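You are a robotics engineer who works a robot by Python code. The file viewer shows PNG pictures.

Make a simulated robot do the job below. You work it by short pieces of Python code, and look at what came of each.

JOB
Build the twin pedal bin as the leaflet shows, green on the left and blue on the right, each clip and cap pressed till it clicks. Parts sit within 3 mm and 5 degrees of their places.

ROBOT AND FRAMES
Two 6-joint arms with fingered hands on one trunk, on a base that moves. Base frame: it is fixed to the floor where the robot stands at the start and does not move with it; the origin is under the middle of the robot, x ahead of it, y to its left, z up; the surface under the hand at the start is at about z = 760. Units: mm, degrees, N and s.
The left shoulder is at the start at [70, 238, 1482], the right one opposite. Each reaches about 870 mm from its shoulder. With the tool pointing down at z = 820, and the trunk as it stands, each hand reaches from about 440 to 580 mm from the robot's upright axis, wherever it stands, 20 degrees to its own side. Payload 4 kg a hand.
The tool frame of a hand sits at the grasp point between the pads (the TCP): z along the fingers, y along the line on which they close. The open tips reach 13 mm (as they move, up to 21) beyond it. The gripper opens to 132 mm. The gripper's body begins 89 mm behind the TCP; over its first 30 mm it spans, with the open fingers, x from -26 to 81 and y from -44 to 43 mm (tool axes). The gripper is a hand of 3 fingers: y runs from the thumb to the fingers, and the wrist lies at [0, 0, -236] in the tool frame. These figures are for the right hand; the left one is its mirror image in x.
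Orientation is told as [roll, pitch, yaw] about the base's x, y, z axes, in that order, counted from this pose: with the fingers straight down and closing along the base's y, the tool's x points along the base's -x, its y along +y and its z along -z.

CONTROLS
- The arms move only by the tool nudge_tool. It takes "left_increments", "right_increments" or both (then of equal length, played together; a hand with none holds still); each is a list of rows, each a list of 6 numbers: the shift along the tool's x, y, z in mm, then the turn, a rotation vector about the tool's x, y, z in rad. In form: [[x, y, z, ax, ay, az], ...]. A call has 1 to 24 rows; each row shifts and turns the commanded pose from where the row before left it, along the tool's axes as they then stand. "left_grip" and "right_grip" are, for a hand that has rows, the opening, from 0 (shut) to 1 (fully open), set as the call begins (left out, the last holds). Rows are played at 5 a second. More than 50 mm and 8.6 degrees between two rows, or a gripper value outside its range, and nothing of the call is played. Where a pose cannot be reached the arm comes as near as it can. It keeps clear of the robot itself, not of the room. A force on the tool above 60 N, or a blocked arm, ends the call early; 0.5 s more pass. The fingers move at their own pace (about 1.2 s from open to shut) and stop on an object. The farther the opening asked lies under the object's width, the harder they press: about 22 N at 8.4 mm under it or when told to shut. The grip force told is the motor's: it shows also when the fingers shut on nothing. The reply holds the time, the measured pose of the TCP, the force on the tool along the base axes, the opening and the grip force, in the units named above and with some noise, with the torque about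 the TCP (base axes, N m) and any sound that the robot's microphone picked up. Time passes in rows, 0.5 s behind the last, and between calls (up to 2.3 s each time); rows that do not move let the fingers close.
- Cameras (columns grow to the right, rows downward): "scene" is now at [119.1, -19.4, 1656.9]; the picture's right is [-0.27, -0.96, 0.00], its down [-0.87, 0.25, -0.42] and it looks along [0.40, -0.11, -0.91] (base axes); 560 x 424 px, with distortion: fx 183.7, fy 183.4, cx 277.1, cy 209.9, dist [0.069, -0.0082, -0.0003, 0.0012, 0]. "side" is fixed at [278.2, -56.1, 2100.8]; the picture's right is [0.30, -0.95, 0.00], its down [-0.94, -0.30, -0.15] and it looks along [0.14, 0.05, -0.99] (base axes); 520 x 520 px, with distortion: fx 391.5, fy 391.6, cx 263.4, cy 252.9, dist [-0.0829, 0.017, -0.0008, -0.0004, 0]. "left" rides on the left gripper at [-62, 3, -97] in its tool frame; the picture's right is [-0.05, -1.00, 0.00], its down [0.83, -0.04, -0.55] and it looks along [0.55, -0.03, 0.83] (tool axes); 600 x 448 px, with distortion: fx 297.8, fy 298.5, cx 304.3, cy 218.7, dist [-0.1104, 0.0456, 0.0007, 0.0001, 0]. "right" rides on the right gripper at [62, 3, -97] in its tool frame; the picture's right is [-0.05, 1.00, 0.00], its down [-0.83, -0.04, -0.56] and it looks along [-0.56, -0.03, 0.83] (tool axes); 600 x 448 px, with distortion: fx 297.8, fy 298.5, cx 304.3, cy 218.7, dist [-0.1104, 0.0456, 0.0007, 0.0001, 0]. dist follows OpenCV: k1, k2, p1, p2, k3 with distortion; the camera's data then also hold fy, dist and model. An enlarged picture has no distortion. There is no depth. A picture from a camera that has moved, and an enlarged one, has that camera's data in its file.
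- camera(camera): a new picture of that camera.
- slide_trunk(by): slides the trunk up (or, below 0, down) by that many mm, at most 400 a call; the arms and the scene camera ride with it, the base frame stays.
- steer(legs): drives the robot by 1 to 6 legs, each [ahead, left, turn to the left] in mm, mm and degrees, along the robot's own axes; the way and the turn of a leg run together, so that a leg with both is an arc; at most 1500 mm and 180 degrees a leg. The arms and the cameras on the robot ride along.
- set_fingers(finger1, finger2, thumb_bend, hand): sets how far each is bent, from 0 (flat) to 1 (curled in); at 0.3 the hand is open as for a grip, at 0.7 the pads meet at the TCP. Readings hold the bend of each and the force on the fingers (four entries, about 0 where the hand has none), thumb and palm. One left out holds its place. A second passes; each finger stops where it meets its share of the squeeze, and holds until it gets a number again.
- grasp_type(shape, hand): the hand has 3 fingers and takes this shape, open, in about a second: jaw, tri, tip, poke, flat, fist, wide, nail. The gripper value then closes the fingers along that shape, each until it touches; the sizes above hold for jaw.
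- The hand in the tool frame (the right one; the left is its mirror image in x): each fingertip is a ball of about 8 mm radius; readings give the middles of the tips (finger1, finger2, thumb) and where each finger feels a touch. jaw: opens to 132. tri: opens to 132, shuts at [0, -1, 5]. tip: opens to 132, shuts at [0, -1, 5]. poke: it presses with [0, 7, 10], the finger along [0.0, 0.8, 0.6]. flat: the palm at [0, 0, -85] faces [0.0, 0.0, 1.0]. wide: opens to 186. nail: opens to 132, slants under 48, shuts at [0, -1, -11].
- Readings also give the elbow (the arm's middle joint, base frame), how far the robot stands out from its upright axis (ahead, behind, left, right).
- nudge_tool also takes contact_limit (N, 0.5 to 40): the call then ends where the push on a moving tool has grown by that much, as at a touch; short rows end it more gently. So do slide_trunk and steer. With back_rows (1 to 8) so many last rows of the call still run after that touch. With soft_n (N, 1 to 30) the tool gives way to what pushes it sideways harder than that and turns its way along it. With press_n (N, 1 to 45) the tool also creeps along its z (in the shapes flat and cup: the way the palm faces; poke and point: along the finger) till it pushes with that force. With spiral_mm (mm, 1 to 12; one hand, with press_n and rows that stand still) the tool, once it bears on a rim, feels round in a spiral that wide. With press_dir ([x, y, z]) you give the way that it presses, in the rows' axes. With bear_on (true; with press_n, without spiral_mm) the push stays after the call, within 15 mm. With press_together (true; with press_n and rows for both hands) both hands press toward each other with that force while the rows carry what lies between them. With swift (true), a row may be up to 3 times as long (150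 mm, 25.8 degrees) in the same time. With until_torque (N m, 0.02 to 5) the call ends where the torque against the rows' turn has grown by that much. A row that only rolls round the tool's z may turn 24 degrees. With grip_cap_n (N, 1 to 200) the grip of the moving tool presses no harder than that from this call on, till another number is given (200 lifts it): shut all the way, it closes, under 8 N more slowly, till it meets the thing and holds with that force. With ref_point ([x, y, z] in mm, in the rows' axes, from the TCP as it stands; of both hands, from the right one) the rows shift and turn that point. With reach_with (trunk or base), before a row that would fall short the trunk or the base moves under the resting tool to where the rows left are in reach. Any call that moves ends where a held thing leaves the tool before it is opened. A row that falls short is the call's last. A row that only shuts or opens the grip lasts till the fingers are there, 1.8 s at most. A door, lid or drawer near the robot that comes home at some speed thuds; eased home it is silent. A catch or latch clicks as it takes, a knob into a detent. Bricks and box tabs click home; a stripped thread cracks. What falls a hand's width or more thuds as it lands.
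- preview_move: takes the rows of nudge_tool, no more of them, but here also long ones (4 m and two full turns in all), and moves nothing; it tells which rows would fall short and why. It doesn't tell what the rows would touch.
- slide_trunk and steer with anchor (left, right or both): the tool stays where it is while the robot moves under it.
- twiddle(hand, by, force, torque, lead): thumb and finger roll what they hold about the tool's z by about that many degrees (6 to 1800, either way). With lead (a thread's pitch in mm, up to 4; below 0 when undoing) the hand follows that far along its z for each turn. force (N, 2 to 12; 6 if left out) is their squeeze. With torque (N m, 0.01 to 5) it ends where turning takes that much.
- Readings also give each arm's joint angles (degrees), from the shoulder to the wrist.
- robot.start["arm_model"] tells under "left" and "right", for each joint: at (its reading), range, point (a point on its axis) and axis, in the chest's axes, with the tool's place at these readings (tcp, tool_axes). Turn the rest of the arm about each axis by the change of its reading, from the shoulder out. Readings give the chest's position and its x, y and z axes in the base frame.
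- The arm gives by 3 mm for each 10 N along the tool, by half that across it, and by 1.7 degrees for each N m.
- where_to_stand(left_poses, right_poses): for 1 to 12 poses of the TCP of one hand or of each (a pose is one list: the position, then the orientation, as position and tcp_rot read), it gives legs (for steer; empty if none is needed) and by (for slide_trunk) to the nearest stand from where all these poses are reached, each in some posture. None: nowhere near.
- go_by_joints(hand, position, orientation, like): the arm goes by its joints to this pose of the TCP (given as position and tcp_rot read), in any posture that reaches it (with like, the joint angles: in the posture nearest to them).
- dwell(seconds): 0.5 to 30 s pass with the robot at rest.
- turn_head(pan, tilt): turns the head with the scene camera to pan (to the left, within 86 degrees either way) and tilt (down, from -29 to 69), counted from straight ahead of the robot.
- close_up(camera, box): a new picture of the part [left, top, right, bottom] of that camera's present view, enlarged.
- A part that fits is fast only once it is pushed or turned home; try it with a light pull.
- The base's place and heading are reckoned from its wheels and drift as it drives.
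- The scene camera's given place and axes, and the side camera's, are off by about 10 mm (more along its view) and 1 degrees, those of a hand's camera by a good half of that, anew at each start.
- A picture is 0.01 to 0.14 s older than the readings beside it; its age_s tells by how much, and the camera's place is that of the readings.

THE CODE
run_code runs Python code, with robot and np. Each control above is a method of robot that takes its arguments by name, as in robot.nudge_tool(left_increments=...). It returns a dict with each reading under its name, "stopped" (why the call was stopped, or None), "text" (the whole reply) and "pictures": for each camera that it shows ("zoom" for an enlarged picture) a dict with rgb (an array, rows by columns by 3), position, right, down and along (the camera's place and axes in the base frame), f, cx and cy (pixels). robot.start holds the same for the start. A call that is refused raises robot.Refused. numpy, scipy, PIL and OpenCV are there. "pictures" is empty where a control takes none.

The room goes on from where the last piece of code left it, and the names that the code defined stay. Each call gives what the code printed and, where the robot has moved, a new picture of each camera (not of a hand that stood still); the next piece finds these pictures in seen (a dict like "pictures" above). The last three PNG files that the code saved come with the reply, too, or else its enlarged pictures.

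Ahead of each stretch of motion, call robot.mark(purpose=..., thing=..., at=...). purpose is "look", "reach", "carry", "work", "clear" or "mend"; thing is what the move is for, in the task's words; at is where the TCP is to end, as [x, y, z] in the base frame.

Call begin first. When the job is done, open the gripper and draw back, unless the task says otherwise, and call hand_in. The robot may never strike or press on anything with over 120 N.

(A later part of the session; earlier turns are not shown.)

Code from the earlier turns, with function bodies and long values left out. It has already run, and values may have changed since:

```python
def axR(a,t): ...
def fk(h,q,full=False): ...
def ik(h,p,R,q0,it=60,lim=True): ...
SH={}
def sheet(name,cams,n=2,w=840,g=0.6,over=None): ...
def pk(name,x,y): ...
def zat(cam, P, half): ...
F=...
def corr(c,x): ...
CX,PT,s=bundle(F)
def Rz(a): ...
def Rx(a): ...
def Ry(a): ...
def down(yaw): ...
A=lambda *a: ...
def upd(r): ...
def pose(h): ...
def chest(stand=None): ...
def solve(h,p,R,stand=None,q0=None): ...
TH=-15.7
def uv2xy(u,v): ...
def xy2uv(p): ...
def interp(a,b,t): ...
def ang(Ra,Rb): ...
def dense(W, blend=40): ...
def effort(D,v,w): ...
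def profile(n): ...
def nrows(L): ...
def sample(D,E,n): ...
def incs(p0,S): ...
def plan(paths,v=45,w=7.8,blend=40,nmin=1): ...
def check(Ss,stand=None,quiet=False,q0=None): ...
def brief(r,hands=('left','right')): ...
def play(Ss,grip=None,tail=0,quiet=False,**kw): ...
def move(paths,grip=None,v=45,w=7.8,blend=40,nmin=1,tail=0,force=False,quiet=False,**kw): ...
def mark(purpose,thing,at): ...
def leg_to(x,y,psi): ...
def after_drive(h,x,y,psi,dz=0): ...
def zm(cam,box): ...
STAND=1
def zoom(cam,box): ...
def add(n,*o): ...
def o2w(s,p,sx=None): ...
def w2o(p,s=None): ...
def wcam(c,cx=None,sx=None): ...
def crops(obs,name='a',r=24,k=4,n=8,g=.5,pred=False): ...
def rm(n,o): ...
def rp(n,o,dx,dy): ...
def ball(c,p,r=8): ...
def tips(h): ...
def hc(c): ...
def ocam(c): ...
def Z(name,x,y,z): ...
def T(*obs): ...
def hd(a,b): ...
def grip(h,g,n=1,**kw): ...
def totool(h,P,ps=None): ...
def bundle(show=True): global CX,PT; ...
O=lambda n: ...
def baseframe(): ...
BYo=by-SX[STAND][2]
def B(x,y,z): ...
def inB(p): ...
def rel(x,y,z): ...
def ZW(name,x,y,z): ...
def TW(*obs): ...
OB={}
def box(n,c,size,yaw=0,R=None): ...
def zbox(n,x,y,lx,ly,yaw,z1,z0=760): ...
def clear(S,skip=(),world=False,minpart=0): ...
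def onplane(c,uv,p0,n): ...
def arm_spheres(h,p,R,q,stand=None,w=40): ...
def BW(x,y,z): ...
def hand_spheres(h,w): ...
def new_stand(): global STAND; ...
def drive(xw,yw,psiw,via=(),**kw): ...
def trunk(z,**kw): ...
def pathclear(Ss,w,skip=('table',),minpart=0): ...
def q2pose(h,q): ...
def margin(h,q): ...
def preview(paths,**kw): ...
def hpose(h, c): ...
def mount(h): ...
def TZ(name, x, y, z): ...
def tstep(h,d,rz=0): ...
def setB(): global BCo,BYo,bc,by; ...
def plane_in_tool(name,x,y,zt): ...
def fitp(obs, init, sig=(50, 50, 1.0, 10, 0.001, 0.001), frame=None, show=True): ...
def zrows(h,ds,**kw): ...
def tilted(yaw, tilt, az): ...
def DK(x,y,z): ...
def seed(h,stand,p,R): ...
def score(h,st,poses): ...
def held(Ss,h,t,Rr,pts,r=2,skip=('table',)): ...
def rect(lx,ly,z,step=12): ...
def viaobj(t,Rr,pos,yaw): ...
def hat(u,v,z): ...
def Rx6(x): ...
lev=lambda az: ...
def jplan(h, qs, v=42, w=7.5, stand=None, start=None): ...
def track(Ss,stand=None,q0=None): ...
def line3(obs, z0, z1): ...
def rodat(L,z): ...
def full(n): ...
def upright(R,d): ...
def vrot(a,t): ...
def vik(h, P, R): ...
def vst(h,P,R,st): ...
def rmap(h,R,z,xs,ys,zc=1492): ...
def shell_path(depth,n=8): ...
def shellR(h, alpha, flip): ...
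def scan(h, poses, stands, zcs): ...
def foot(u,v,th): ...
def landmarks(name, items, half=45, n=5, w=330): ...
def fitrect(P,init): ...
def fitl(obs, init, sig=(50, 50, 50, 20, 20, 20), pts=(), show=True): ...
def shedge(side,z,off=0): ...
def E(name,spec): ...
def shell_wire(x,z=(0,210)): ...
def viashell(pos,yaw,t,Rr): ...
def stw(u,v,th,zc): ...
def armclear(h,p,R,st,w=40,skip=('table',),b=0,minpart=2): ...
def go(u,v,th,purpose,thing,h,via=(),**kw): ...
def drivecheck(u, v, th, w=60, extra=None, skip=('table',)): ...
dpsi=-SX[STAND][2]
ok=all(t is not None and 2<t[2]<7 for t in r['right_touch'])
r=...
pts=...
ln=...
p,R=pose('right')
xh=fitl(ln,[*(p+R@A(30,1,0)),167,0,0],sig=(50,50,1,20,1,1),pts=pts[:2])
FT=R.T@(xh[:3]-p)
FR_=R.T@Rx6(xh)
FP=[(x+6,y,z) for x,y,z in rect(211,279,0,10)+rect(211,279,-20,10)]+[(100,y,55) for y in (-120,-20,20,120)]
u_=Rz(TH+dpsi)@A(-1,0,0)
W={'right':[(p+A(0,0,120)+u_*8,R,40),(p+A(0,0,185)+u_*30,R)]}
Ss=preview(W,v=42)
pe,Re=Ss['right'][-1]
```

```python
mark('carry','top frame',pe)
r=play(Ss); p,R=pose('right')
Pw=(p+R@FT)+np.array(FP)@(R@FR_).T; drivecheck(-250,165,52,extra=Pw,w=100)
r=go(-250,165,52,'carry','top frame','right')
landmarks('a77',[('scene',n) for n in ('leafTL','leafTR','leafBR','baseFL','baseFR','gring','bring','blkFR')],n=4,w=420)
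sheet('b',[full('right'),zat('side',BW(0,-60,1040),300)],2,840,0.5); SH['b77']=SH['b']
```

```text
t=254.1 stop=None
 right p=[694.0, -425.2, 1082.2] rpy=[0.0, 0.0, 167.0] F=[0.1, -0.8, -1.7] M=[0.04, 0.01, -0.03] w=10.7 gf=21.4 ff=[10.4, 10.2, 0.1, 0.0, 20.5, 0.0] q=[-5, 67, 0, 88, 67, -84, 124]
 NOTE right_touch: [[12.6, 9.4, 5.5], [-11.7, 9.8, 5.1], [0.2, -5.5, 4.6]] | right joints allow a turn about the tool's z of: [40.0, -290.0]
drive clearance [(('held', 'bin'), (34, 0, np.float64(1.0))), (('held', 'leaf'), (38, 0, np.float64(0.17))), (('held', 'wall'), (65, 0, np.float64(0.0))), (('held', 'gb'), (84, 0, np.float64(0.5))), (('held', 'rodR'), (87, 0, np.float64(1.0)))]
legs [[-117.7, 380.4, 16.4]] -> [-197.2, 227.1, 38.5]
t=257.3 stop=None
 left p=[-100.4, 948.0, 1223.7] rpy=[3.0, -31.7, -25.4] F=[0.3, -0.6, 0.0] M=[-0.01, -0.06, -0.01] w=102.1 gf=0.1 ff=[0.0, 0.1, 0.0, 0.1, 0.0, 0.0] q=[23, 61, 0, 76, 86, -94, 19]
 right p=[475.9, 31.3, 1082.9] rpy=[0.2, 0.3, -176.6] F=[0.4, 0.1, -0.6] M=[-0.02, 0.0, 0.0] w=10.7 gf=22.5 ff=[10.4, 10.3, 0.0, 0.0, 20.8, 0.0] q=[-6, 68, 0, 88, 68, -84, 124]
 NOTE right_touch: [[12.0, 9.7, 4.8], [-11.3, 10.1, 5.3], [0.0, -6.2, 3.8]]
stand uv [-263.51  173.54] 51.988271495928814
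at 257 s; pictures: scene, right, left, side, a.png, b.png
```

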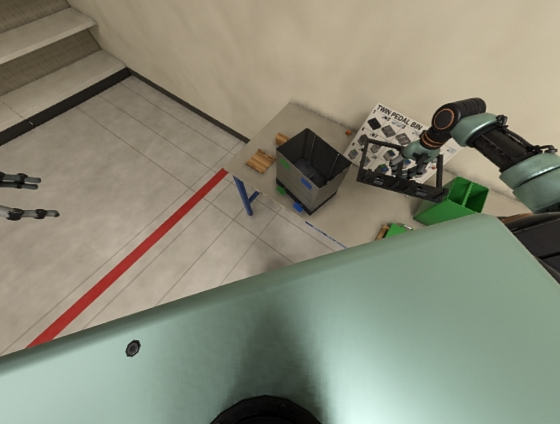

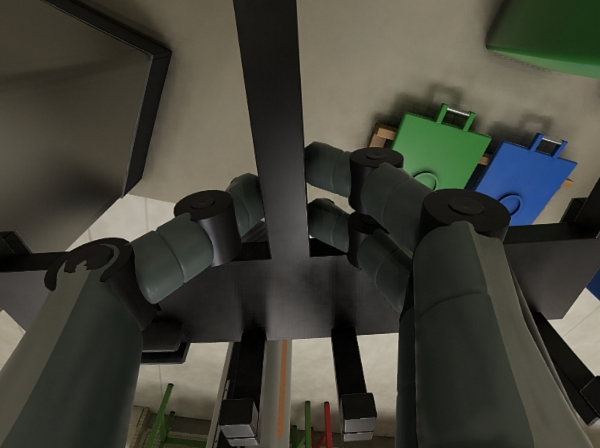

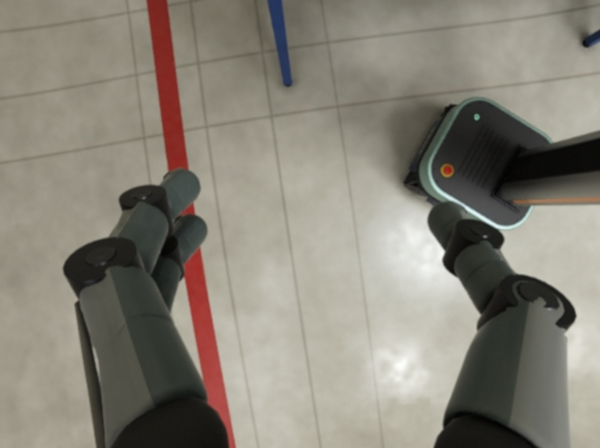

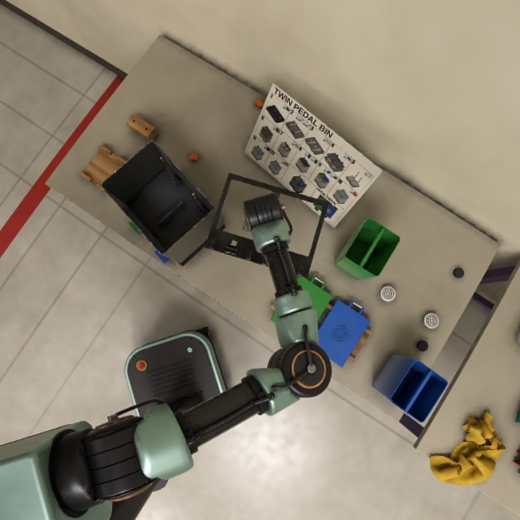

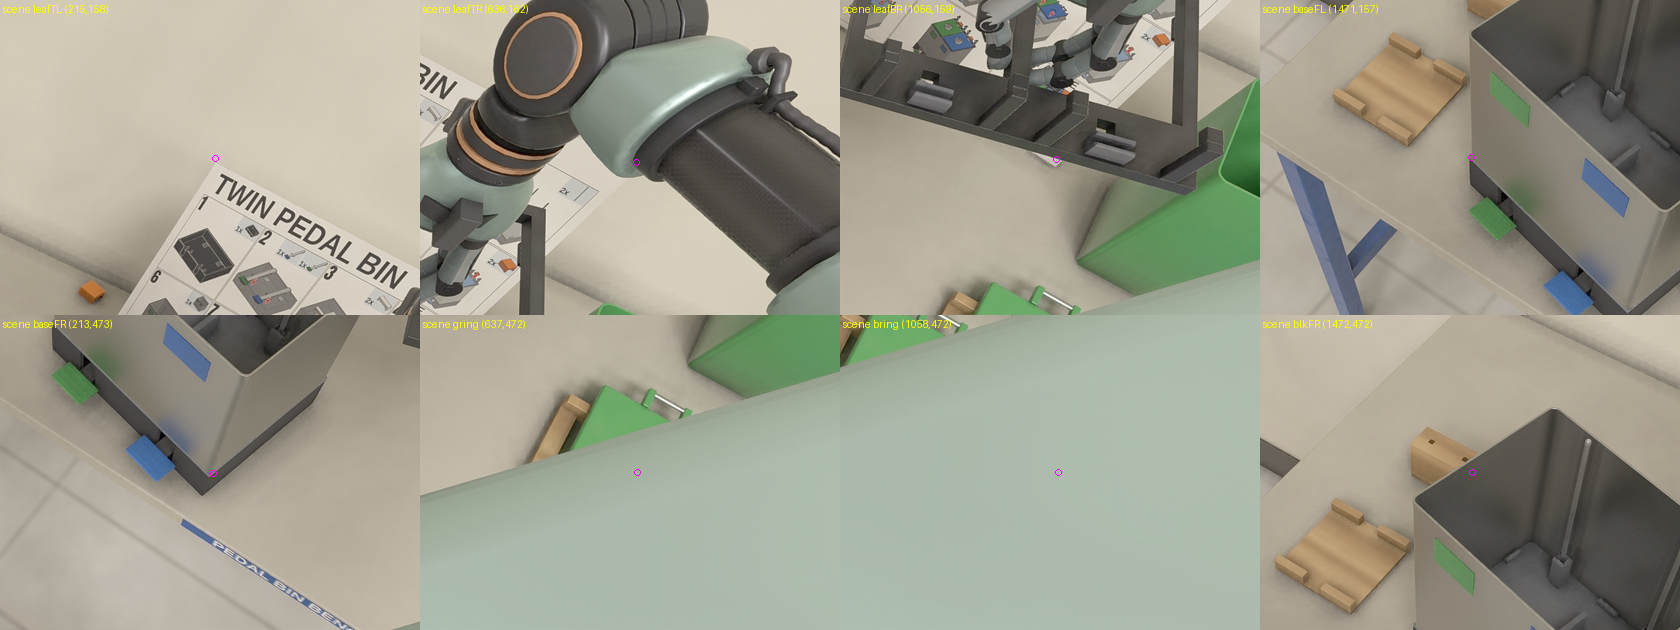

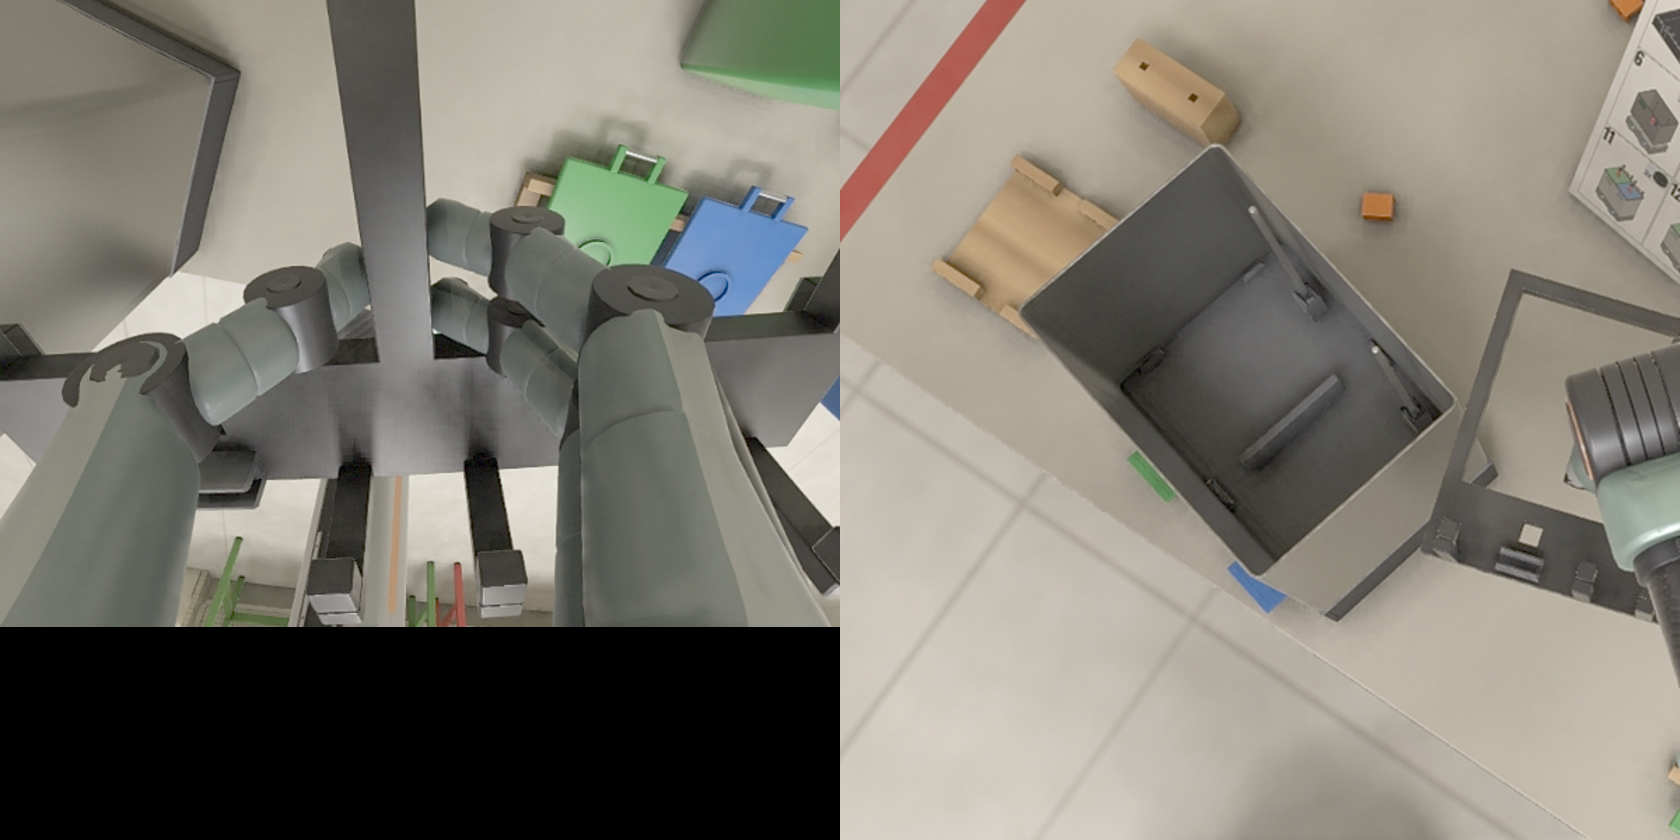

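```python
for n,o in dict(leafTL=[('a77',214,161)],leafBR=[('a77',1055,166)],baseFL=[('a77',1469,161)],baseFR=[('a77',210,477)],baseBRb=[('b77',240,72)]).items():
    for x in o: add(n,x)
bundle(); setB()
sheet('a',[zat('side',BW(0,0,1035),170),zat('scene',B(0,0,1035),210)],2,840,0.6); SH['a78']=SH['a']
```

```text
side [-4.66 -3.5   3.43 -0.53 -0.38 -0.79] +- [1.55 1.65 0.83 0.07 0.06 0.06]
scene [ 6.03 -5.11 -3.42  0.11 -0.61  0.15] +- [0.77 0.99 0.68 0.06 0.05 0.05]
left [ -6.57  -2.85 -12.89   0.03   0.3    0.43] +- [0.41 0.47 0.48 0.07 0.05 0.05]
right [7.47 4.25 9.21 0.32 0.27 0.24] +- [0.53 0.68 0.74 0.1  0.09 0.07]
stand 7 [-3.5   7.05 -2.01] rms 0.76 pose noise max [0.49 0.38 0.68 0.07 0.08 0.07]
 outlier ('leafb', ('a18', 516, 129)) [3.04 0.59]
 outlier ('deckBL', ('a27', 152, 326)) [-0.54  4.11]
 outlier ('blkFR', ('b0', 1439, 428)) [-0.96 -3.49]
 outlier ('lugB', ('a30', 447, 57)) [0.34 3.2 ]
 outlier ('leafTL', ('a17', 174, 58)) [-0.3  -3.78]
 outlier ('bring', ('a2', 1239, 953)) [1.33 3.93]
at 257 s; pictures: a.png
```

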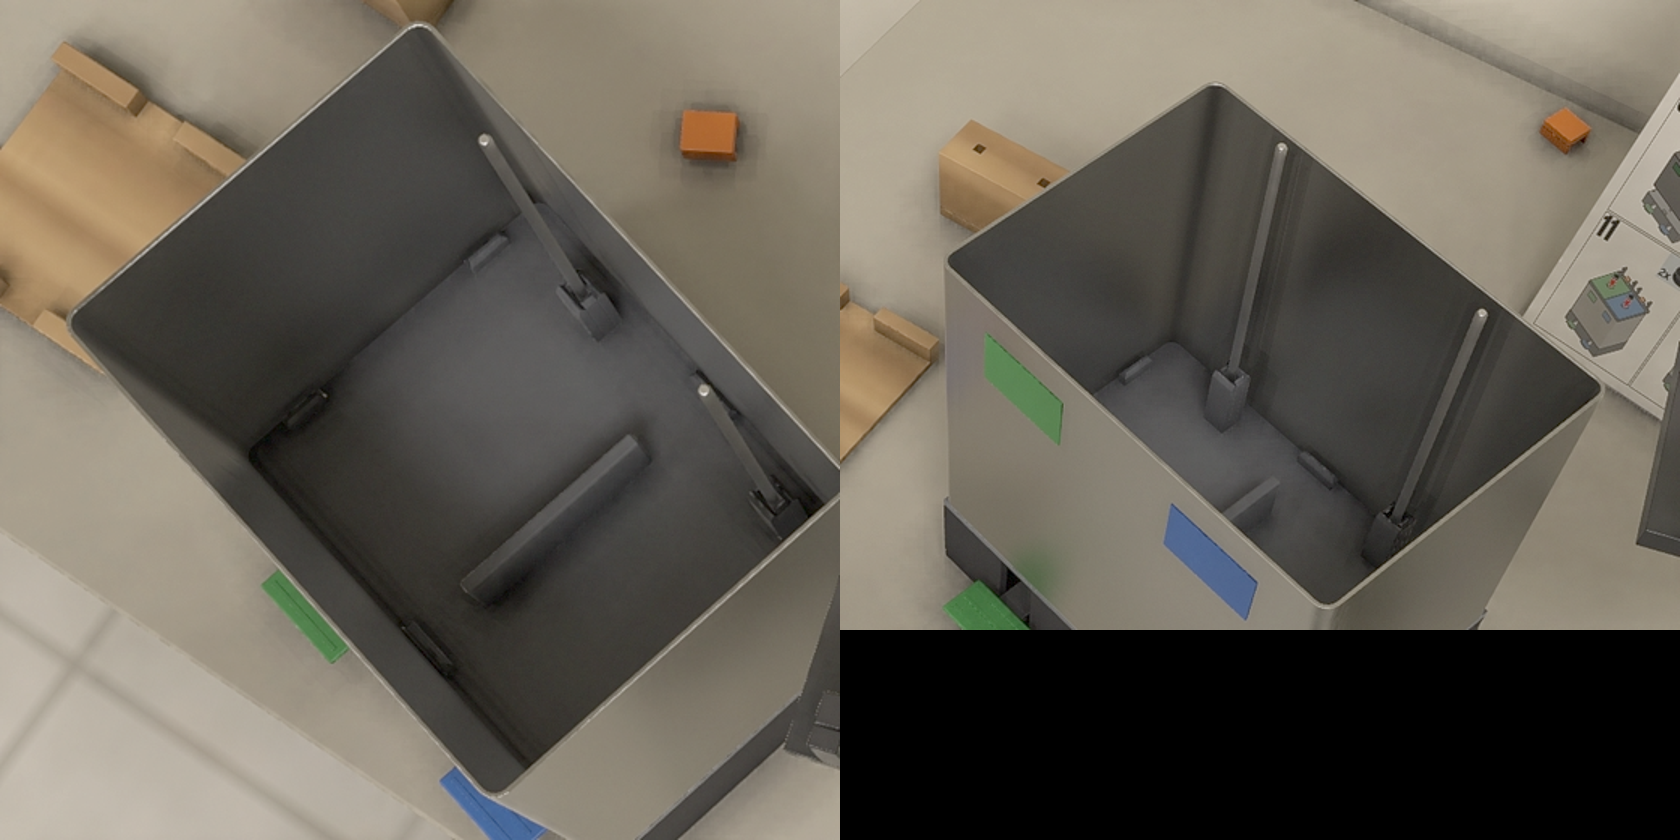

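```python
ob=E('a78',[(shedge('back',0,1),[(450,40),(830,460),(1240,97),(1585,376)]),(shedge('front',0,1),[(85,343),(475,783),(960,278),(1305,594)]),(shedge('left',0,1),[(95,297),(395,35),(965,242),(1195,92)]),(shedge('right',0,1),[(525,779),(830,506),(1350,595),(1590,408)])])
xs_=fitl(ob,[*B(0,0,1034),BYo,0,0],sig=(50,50,50,20,.01,.01)); print(inB(xs_[:3]),xs_[3]-BYo)
toS=lambda P: Rx6(xs_).T@(P-xs_[:3])
rL,e=T(('a78',485,140),('a78',1281,147)); print('L',toS(rL),e)
rR,e=T(('a78',704,390),('a78',1481,313)); print('R',toS(rR),e)
add('rtL',('a78',485,140),('a78',1281,147)); add('rtR',('a78',704,390),('a78',1481,313))
for k in ('rtL','rtR'): print(k, F[k] if 'F' in globals() and isinstance(F,dict) and k in F else '')
```

```text
fit [ 481.61  355.35 1035.81  -27.29   -0.      0.  ] +- [0.35 0.32 0.65 0.1  0.01 0.01] 
 res [2.0, 0.3, 0.4, -2.0, -0.4, 0.3, -0.4, -0.5, 1.0, -2.4, -1.2, -1.5, 2.0, 0.1, -0.1, 0.9]
[  -0.18   -0.79 1035.81] -0.9363951625349607
L [81.74 75.01  8.86] [0.08957361930182683, 0.08957361930168933]
R [ 78.81 -68.2    8.26] [0.19888400217669652, 0.1988840021767261]
rtL [('a78', 485, 140), ('a78', 1281, 147)]
rtR [('a78', 704, 390), ('a78', 1481, 313)]
at 257 s; pictures: none, as the robot has not moved
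```

```python
SHC=xs_[:3].copy(); SHYAW=-27.0
p,R=pose('right'); y0_=np.degrees(np.arctan2(*(R@FR_)[[1,0],0])); y0_=(y0_+360)%360-360; print(y0_)
s0=p+R@FT; s1=SHC+Rz(SHYAW)@A(1.7,2.4,0); s1[2]=1066
tgp,tgR=viashell(s1,SHYAW,FT,FR_)
W=[]
for k,ky,z in ((0.25,0.28,1083),(0.5,0.55,1083),(0.75,0.82,1081),(0.95,1,1076)):
    pos=p+(tgp-p)*k; pos[2]=z; W.append((pos,Rz(y0_+(SHYAW-y0_)*ky)@FR_.T))
W.append((tgp,tgR))
Ss=preview({'right':W},v=36,w=7.6,blend=50); track(Ss); held(Ss,'right',FT,FR_,FP,1); pathclear(Ss,16)
```

```text
-176.43367474193641
right rows 22 margins [12, 15, 19, 20, 18, 16, 14, 13, 12, 11, 10, 9, 9, 9, 9, 9, 10, 11, 12, 13, 15, 17] dq 8 q [ 44.  12.   0.  54.   9. -98. -31.]
every row is in reach
right joints
 [[  -2.    1.    4.    7.    9.   12.   14.   16.   18.   20.   22.   24.   26.   28.   30.   32.   34.   36.   38.   40.   43.   44.]
 [  64.   61.   57.   54.   51.   48.   45.   43.   40.   37.   35.   32.   30.   28.   26.   23.   21.   19.   17.   15.   13.   12.]
 [  87.   87.   87.   87.   87.   86.   85.   85.   84.   83.   81.   80.   79.   77.   75.   73.   71.   68.   65.   61.   56.   54.]
 [  64.   60.   57.   54.   50.   47.   44.   41.   39.   36.   33.   30.   28.   25.   23.   21.   18.   16.   14.   12.   10.    9.]
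 [ -87.  -90.  -92.  -95.  -97.  -99. -101. -102. -103. -104. -105. -106. -106. -106. -106. -106. -105. -104. -103. -102. -100.  -98.]
 [ 120.  113.  106.   98.   90.   82.   74.   67.   59.   51.   43.   35.   27.   19.   11.    3.   -4.  -12.  -20.  -27.  -31.  -31.]]
held clearance [('bin', (9, 21)), ('rodL', (14, 15)), ('rodR', (16, 4)), ('gb', (132, 0))]
right clearance [('bin', (16, 0, 21)), ('rodR', (21, 0, 16)), ('rodL', (50, 1, 21)), ('gb', (236, 1, 0))]
at 257 s; pictures: scene, side
```

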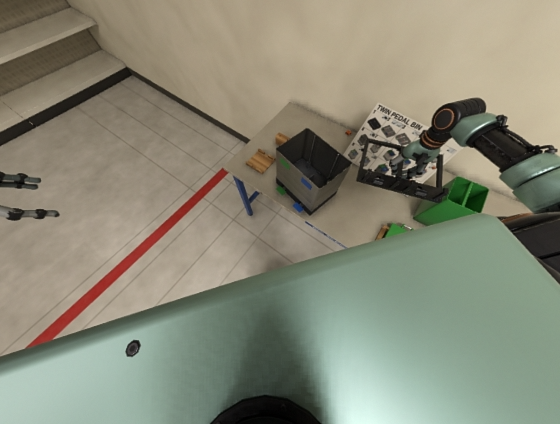

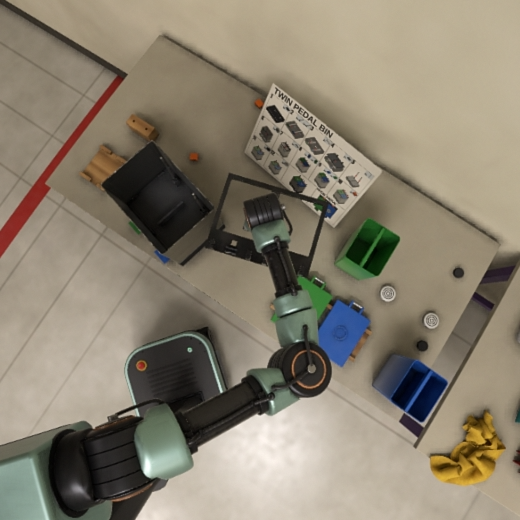

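```python
mark('carry','top frame',tgp)
r=play(Ss); p,R=pose('right'); print(toS(p+R@FT))
sheet('a',[zat('side',BW(0,0,1060),190),zat('scene',B(0,0,1050),230),full('right'),zat('side',BW(78,0,1055),110)],2,840,0.5); SH['a79']=SH['a']
```

```text
t=262.7 stop=None
 right p=[511.5, 341.2, 1067.2] rpy=[0.3, 0.1, -27.2] F=[-0.2, 0.1, -2.0] M=[0.01, 0.01, 0.05] w=10.2 gf=22.2 ff=[10.2, 10.1, 0.0, 0.0, 20.2, 0.0] q=[43, 12, 0, 56, 10, -99, -31]
 NOTE right_touch: [[12.4, 9.4, 5.3], [-12.6, 9.3, 5.2], [0.7, -7.2, 3.9]] | right joints allow a turn about the tool's z of: [200.0, -140.0]
[ 5.28  2.22 31.64]
at 263 s; pictures: scene, right, side, a.png
```

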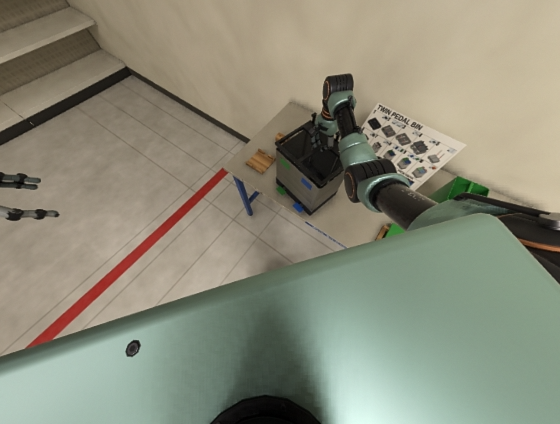

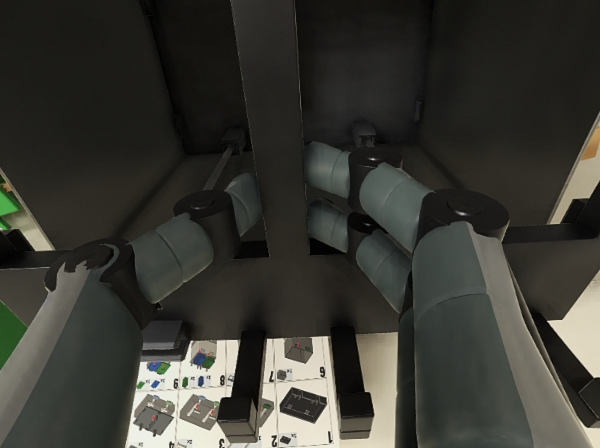

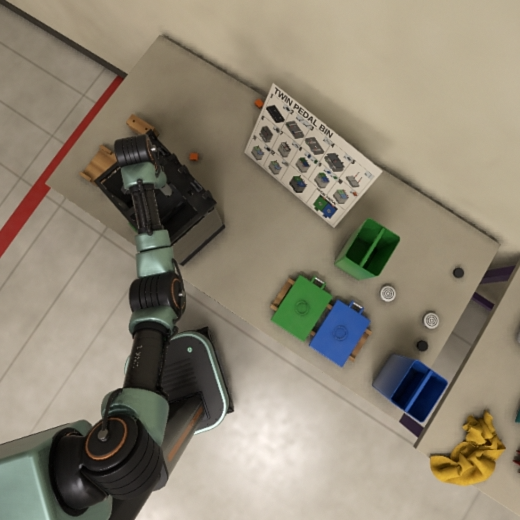

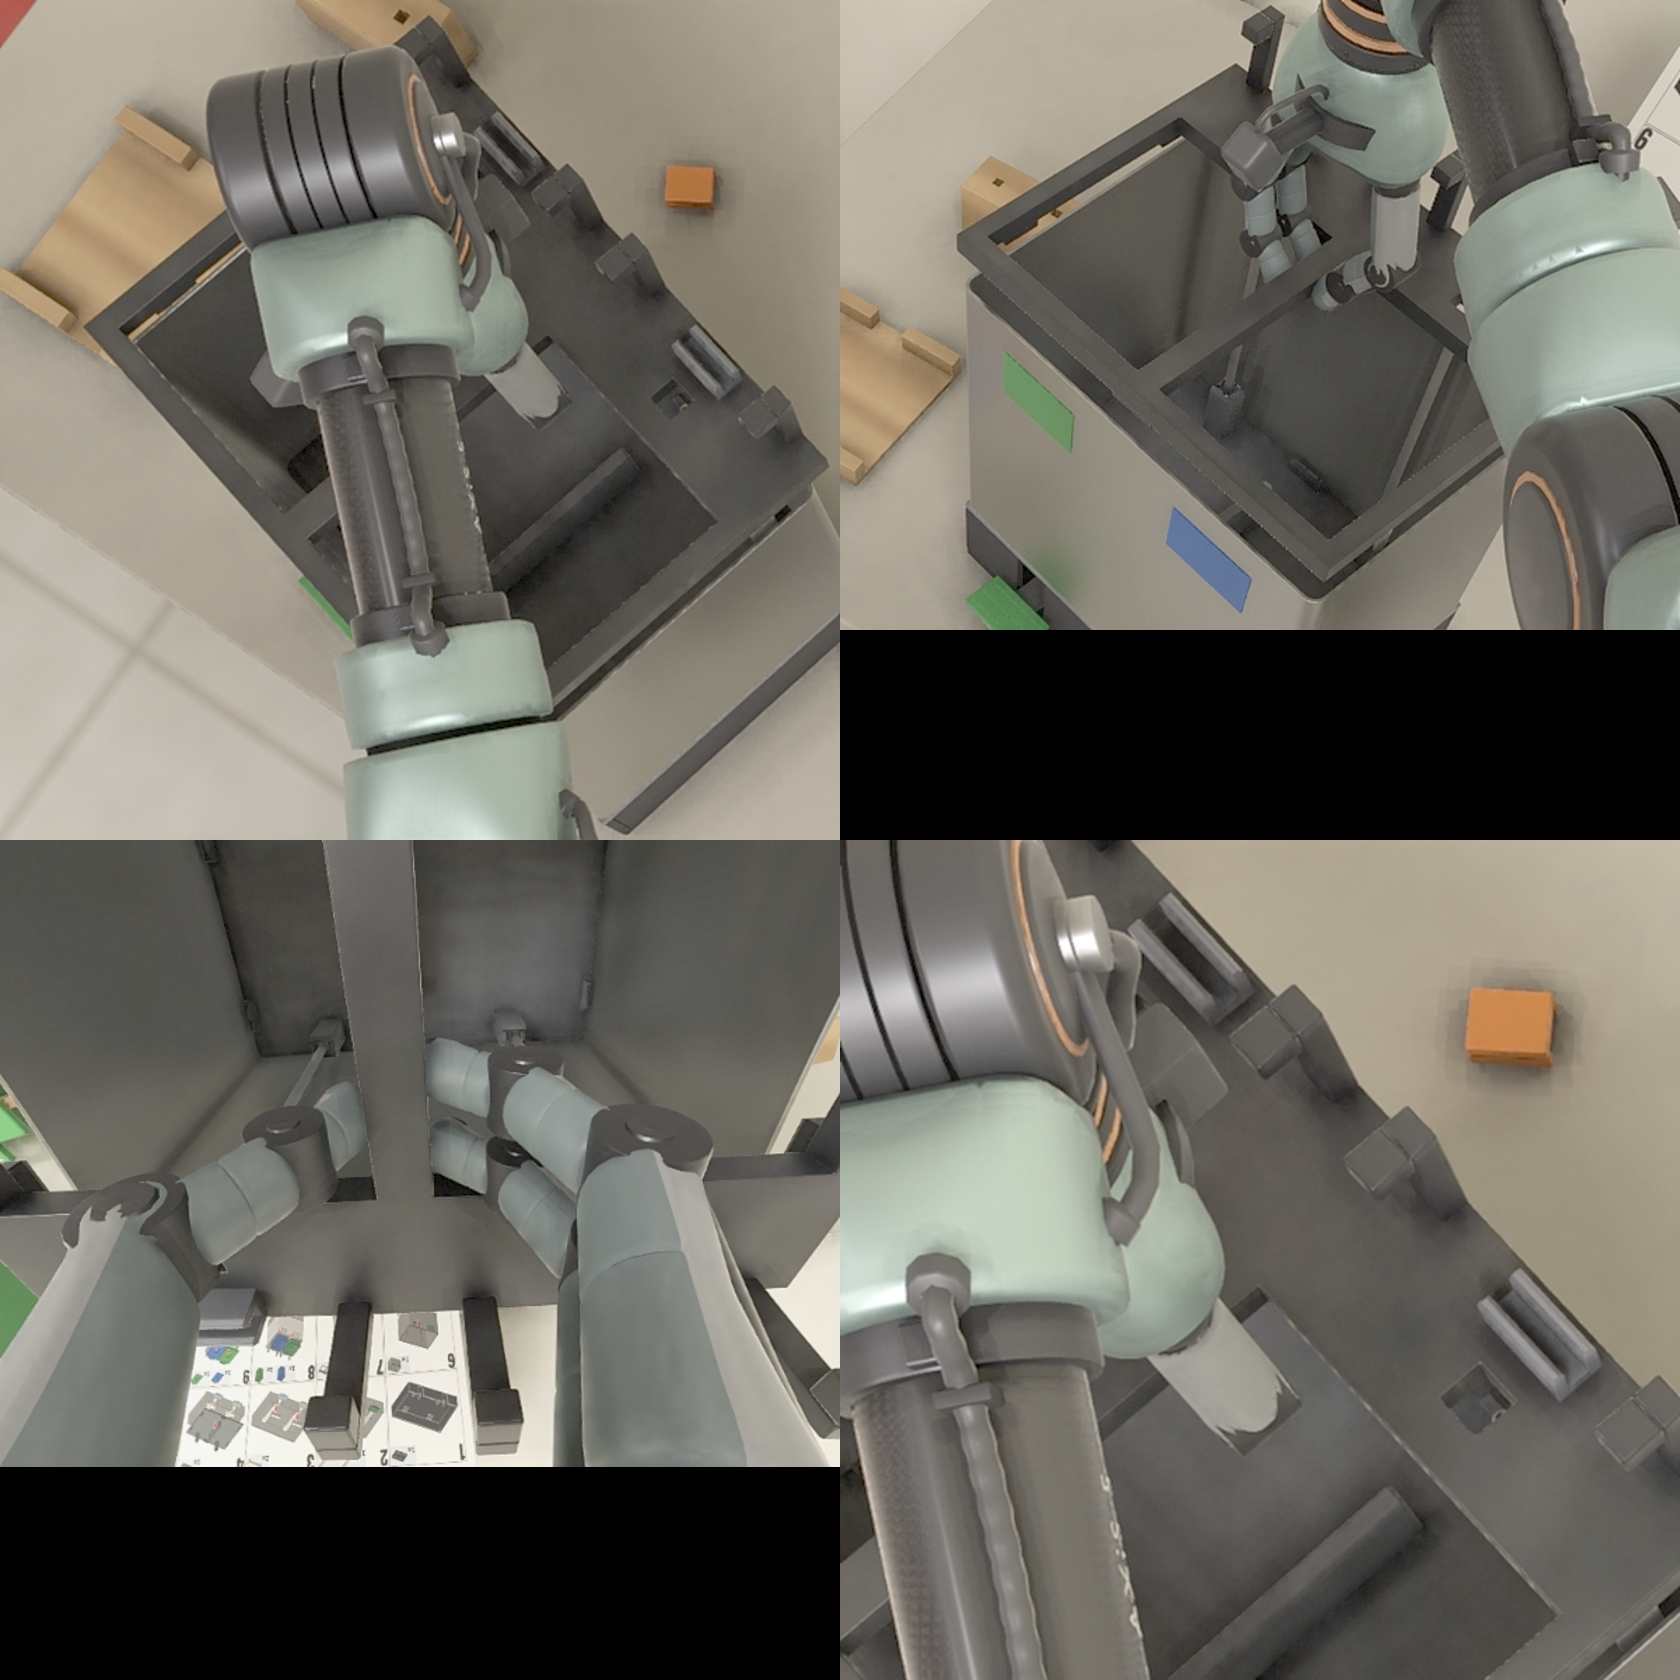

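```python
pts=[((-99,139.4,0),('a79',85,326)),((111.2,-139.4,0),('a79',829,462)),((-87.6,128,0),('a79',121,329)),((55.5,-128,0),('a79',716,521)),((55.5,-8,0),('a79',552,337)),((78.5,-69.5,0),('a79',672,399)),
((55.5,-8,0),('a79',1260,1288)),((55.5,-128,0),('a79',1556,1611)),((78.5,-69.5,0),('a79',1477,1397)),
((-99,139.4,0),('a79',958,234)),((-99,-139.4,0),('a79',1329,569)),((111.2,139.4,0),('a79',1236,63)),((-87.6,128,0),('a79',988,236)),((55.5,128,0),('a79',1181,118)),((-87.6,8,0),('a79',1139,370)),((-87.6,-8,0),('a79',1159,389)),((-87.6,-128,0),('a79',1328,539))]
xf=fitl([],[*(p+R@FT),SHYAW,0,0],pts=pts); print('frame in shell',toS(xf[:3]),xf[3]-xs_[3])
for nm,Y,rod in (('L',69.5,rL),('R',-69.5,rR)): print(nm,'rod - hole',toS(rod)-toS(xf[:3]+Rx6(xf)@A(78.5,Y,-12)))
print('rim in this scene picture',[np.round(toS(Z('a79',x,y,xs_[2])),1) for x,y in ((985,303),(1290,586),(1340,588),(1440,499))])
print('hand cam rim',[np.round(toS(Z('a79',x,y,xs_[2])),1) for x,y in ((3,1080),(68,1185),(836,1010),(777,1150))])
print('hand cam guides',[np.round(toS(Z('a79',x,y,868)),1) for x,y in ((325,1042),(513,1037))])
```

```text
fit [ 479.74  356.22 1073.04  -27.39    1.27   -0.56] +- [0.3  0.2  0.56 0.08 0.19 0.18] 
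 res [1.1, -0.2, -0.0, -1.5, 1.5, -0.8, -0.3, 0.8, 0.0, -2.0, 0.4, 0.0, 0.1, -0.3, -1.2, 0.9, -0.1, 0.4, -0.6, -0.1, 0.7, 0.5, -0.1, 0.5, -0.6, -0.2, 0.2, -0.4, -0.3, -0.3, -0.1, 0.3, -0.1, 1.0]
frame in shell [-2.07 -0.08 37.22] -0.10180490967055178
L rod - hole [  5.48   5.85 -13.94]
R rod - hole [  2.77   1.63 -15.91]
rim in this scene picture [array([-97.8, 120.3,  -0. ]), array([ -99.3, -120.9,    0. ]), array([ -80.9, -138.1,    0. ]), array([  -2.4, -133.9,    0. ])]
hand cam rim [array([  25.2, -132.5,    0. ]), array([  70. , -134.6,    0. ]), array([ 17.1, 138.3,  -0. ]), array([ 69.8, 142. ,  -0. ])]
hand cam guides [array([  75.8,  -64. , -167.8]), array([  79.7,   71.9, -167.8])]
at 263 s; pictures: none, as the robot has not moved
```

```python
sheet('a',[zm('right',[160,90,280,180]),zm('right',[330,85,450,175]),zm('right',[0,160,130,290]),zm('right',[490,120,600,260]),zm('right',[120,260,240,370]),zat('side',BW(78,-69,1060),45)],3,560,0.4); SH['a80']=SH['a']
```

```text
at 263 s; pictures: a.png
```

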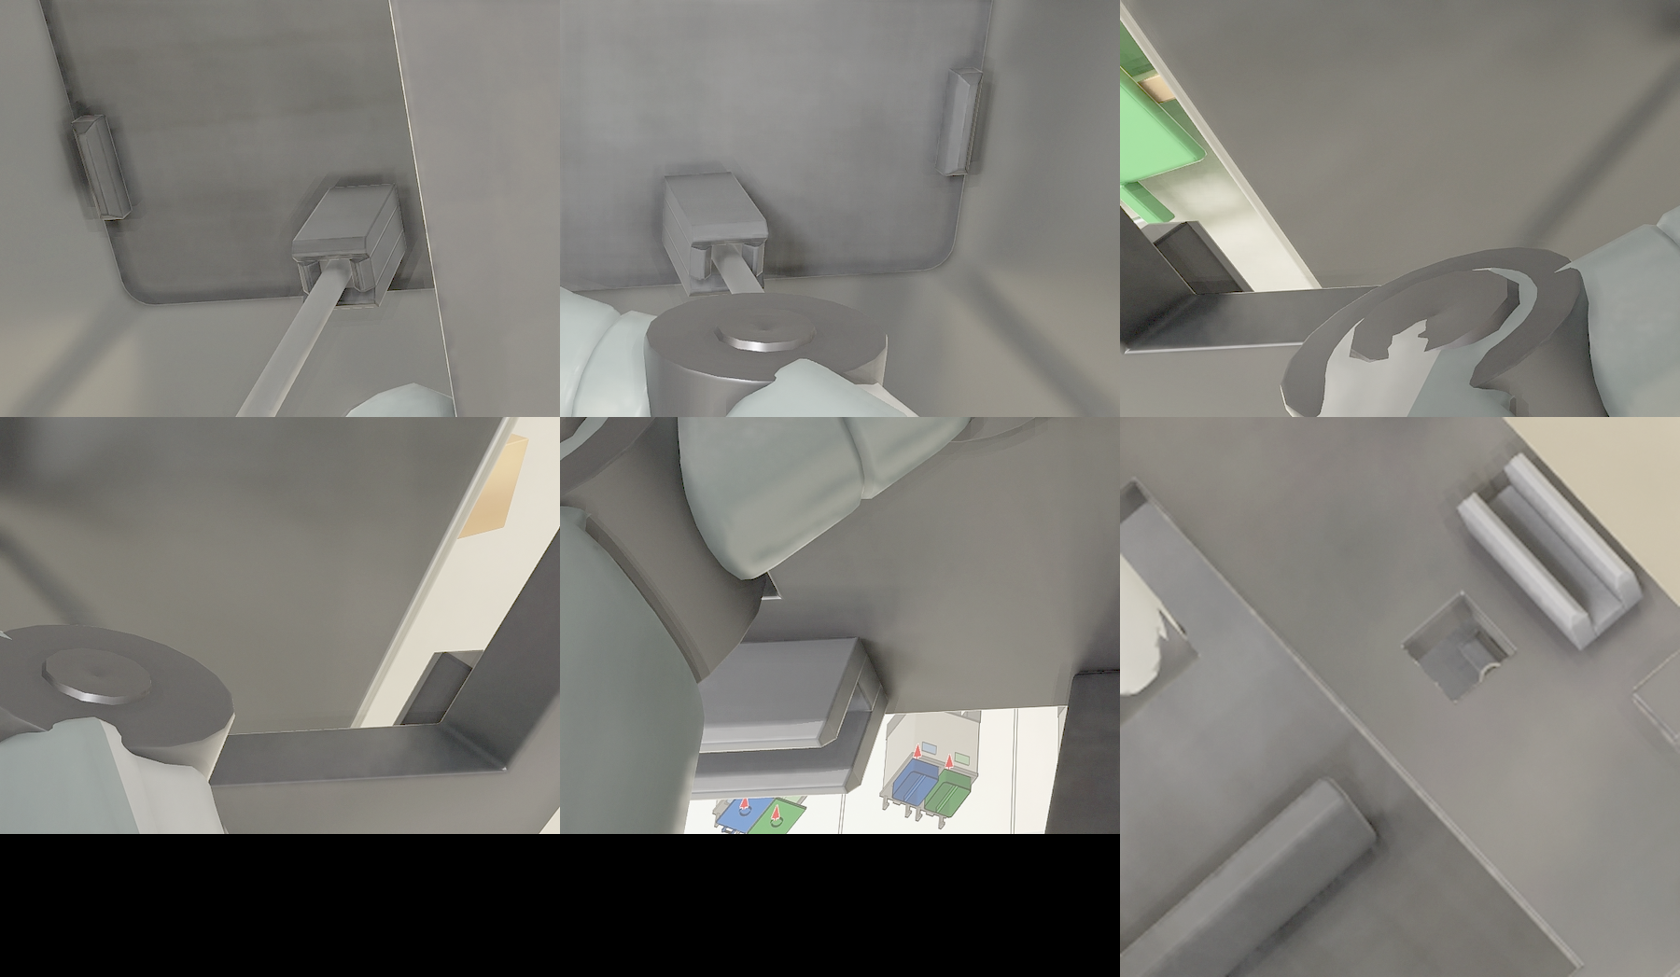

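```python
HS=208.5
ob=E('a80',[(shedge('right',-HS),[(45,15),(118,280)]),(shedge('back',-HS),[(170,303),(425,290),(790,276),(915,270)]),(shedge('left',-HS),[(990,15),(957,235)]),(shedge('right',0,1),[(1131,15),(1310,277)]),(shedge('left',0,1),[(505,425),(360,722)])])
xsh=fitl(ob,[*xs_],sig=(50,50,50,20,.3,.3),pts=[((78,-69.6,43-HS),('a80',333,268)),((78,69.6,43-HS),('a80',728,262))])
pts=[((55.5,-128,0),('a80',1124,350)),((55.5,128,0),('a80',506,769)),((85.35,-62.65,0),('a80',781,598)),((55.5,-8,0),('a79',377,1201)),((55.5,8,0),('a79',434,1196))]
ln=E('a80',[(((0,-8,0),(1,-8,0)),[(390,5),(455,410)]),(((111.2,0,0),(111.2,1,0)),[(900,712),(1060,706)])])+E('a79',[(((0,-8,0),(1,-8,0)),[(324,843)]),(((0,8,0),(1,8,0)),[(413,843)])])
xfh=fitl(ln,[*(p+R@FT),SHYAW,0,0],pts=pts)
print('hand only: frame in shell',Rx6(xsh).T@(xfh[:3]-xsh[:3]),xfh[3]-xsh[3],xfh[4:], 'in tool',totool('right',xfh[:3]))
print('rod R top seen through the hole',toS(Z('a80',1493,674,rR[2])),toS(rR),'hole',toS(Z('a80',1460,648,xf[2]-1)))
```

```text
fit [ 482.68  357.95 1033.17  -27.1    -0.61   -0.01] +- [1.21 0.91 0.44 0.15 0.34 0.18] 
 res [-0.0, 0.7, 0.4, 0.8, -0.1, 0.2, -0.2, -0.5, -0.2, -0.1, 0.2, -0.1, 1.3, 0.7, 0.2, -0.2]
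fit [ 483.28  356.4  1069.52  -27.16    1.44   -0.13] +- [0.32 0.28 0.78 0.14 0.54 0.19] 
 res [0.0, -0.0, -0.1, 0.1, -0.1, 0.0, -0.2, -0.0, -0.0, 0.0, 0.2, -0.1, -0.2, -0.2, 0.2, 0.2]
hand only: frame in shell [ 1.63 -1.11 36.33] -0.060240899258257485 [ 1.44 -0.13] in tool [32.05  0.63 -2.26]
rod R top seen through the hole [ 78.96 -67.9    8.26] [ 78.81 -68.2    8.26] hole [ 76.05 -70.23  36.23]
at 263 s; pictures: none, as the robot has not moved
```

```python
p,R=pose('right')
xcur=np.r_[xs_[:3]+Rx6(xs_)@A(-1.4,-0.5,36.8),xs_[3]-0.1,1.35,-0.3]
FT=R.T@(xcur[:3]-p); FR_=R.T@Rx6(xcur)
tg,Rg=viashell(xs_[:3]+Rx6(xs_)@A(1.5,2.4,24),xs_[3]-0.3,FT,FR_); print(tg-p)
mark('carry','top frame',tg-A(0,0,12))
r=move({'right':[(tg,Rg)]},nmin=3); p,R=pose('right'); print(toS(p+R@FT))
sheet('a',[zat('side',BW(0,0,1060),190),zat('scene',B(0,0,1050),230),zat('side',BW(78,-69,1060),45),zat('scene',B(-99,0,1040),130)],2,840,0.45); SH['a81']=SH['a']
```

```text
[  3.97   1.11 -11.98]
t=263.7 stop=None
 right p=[514.3, 341.8, 1054.3] rpy=[0.5, -1.1, -27.2] F=[-0.3, 0.2, -0.8] M=[-0.03, 0.03, -0.02] w=10.2 gf=22.1 ff=[10.2, 10.0, 0.0, 0.1, 20.2, 0.0] q=[42, 12, 0, 55, 8, -96, -31]
 NOTE right_touch: [[12.2, 8.9, 5.1], [-11.7, 8.6, 5.1], [-0.3, -7.3, 4.1]] | right joints allow a turn about the tool's z of: [200.0, -140.0]
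[ 0.71  1.3  23.17]
at 264 s; pictures: scene, right, side, a.png
```

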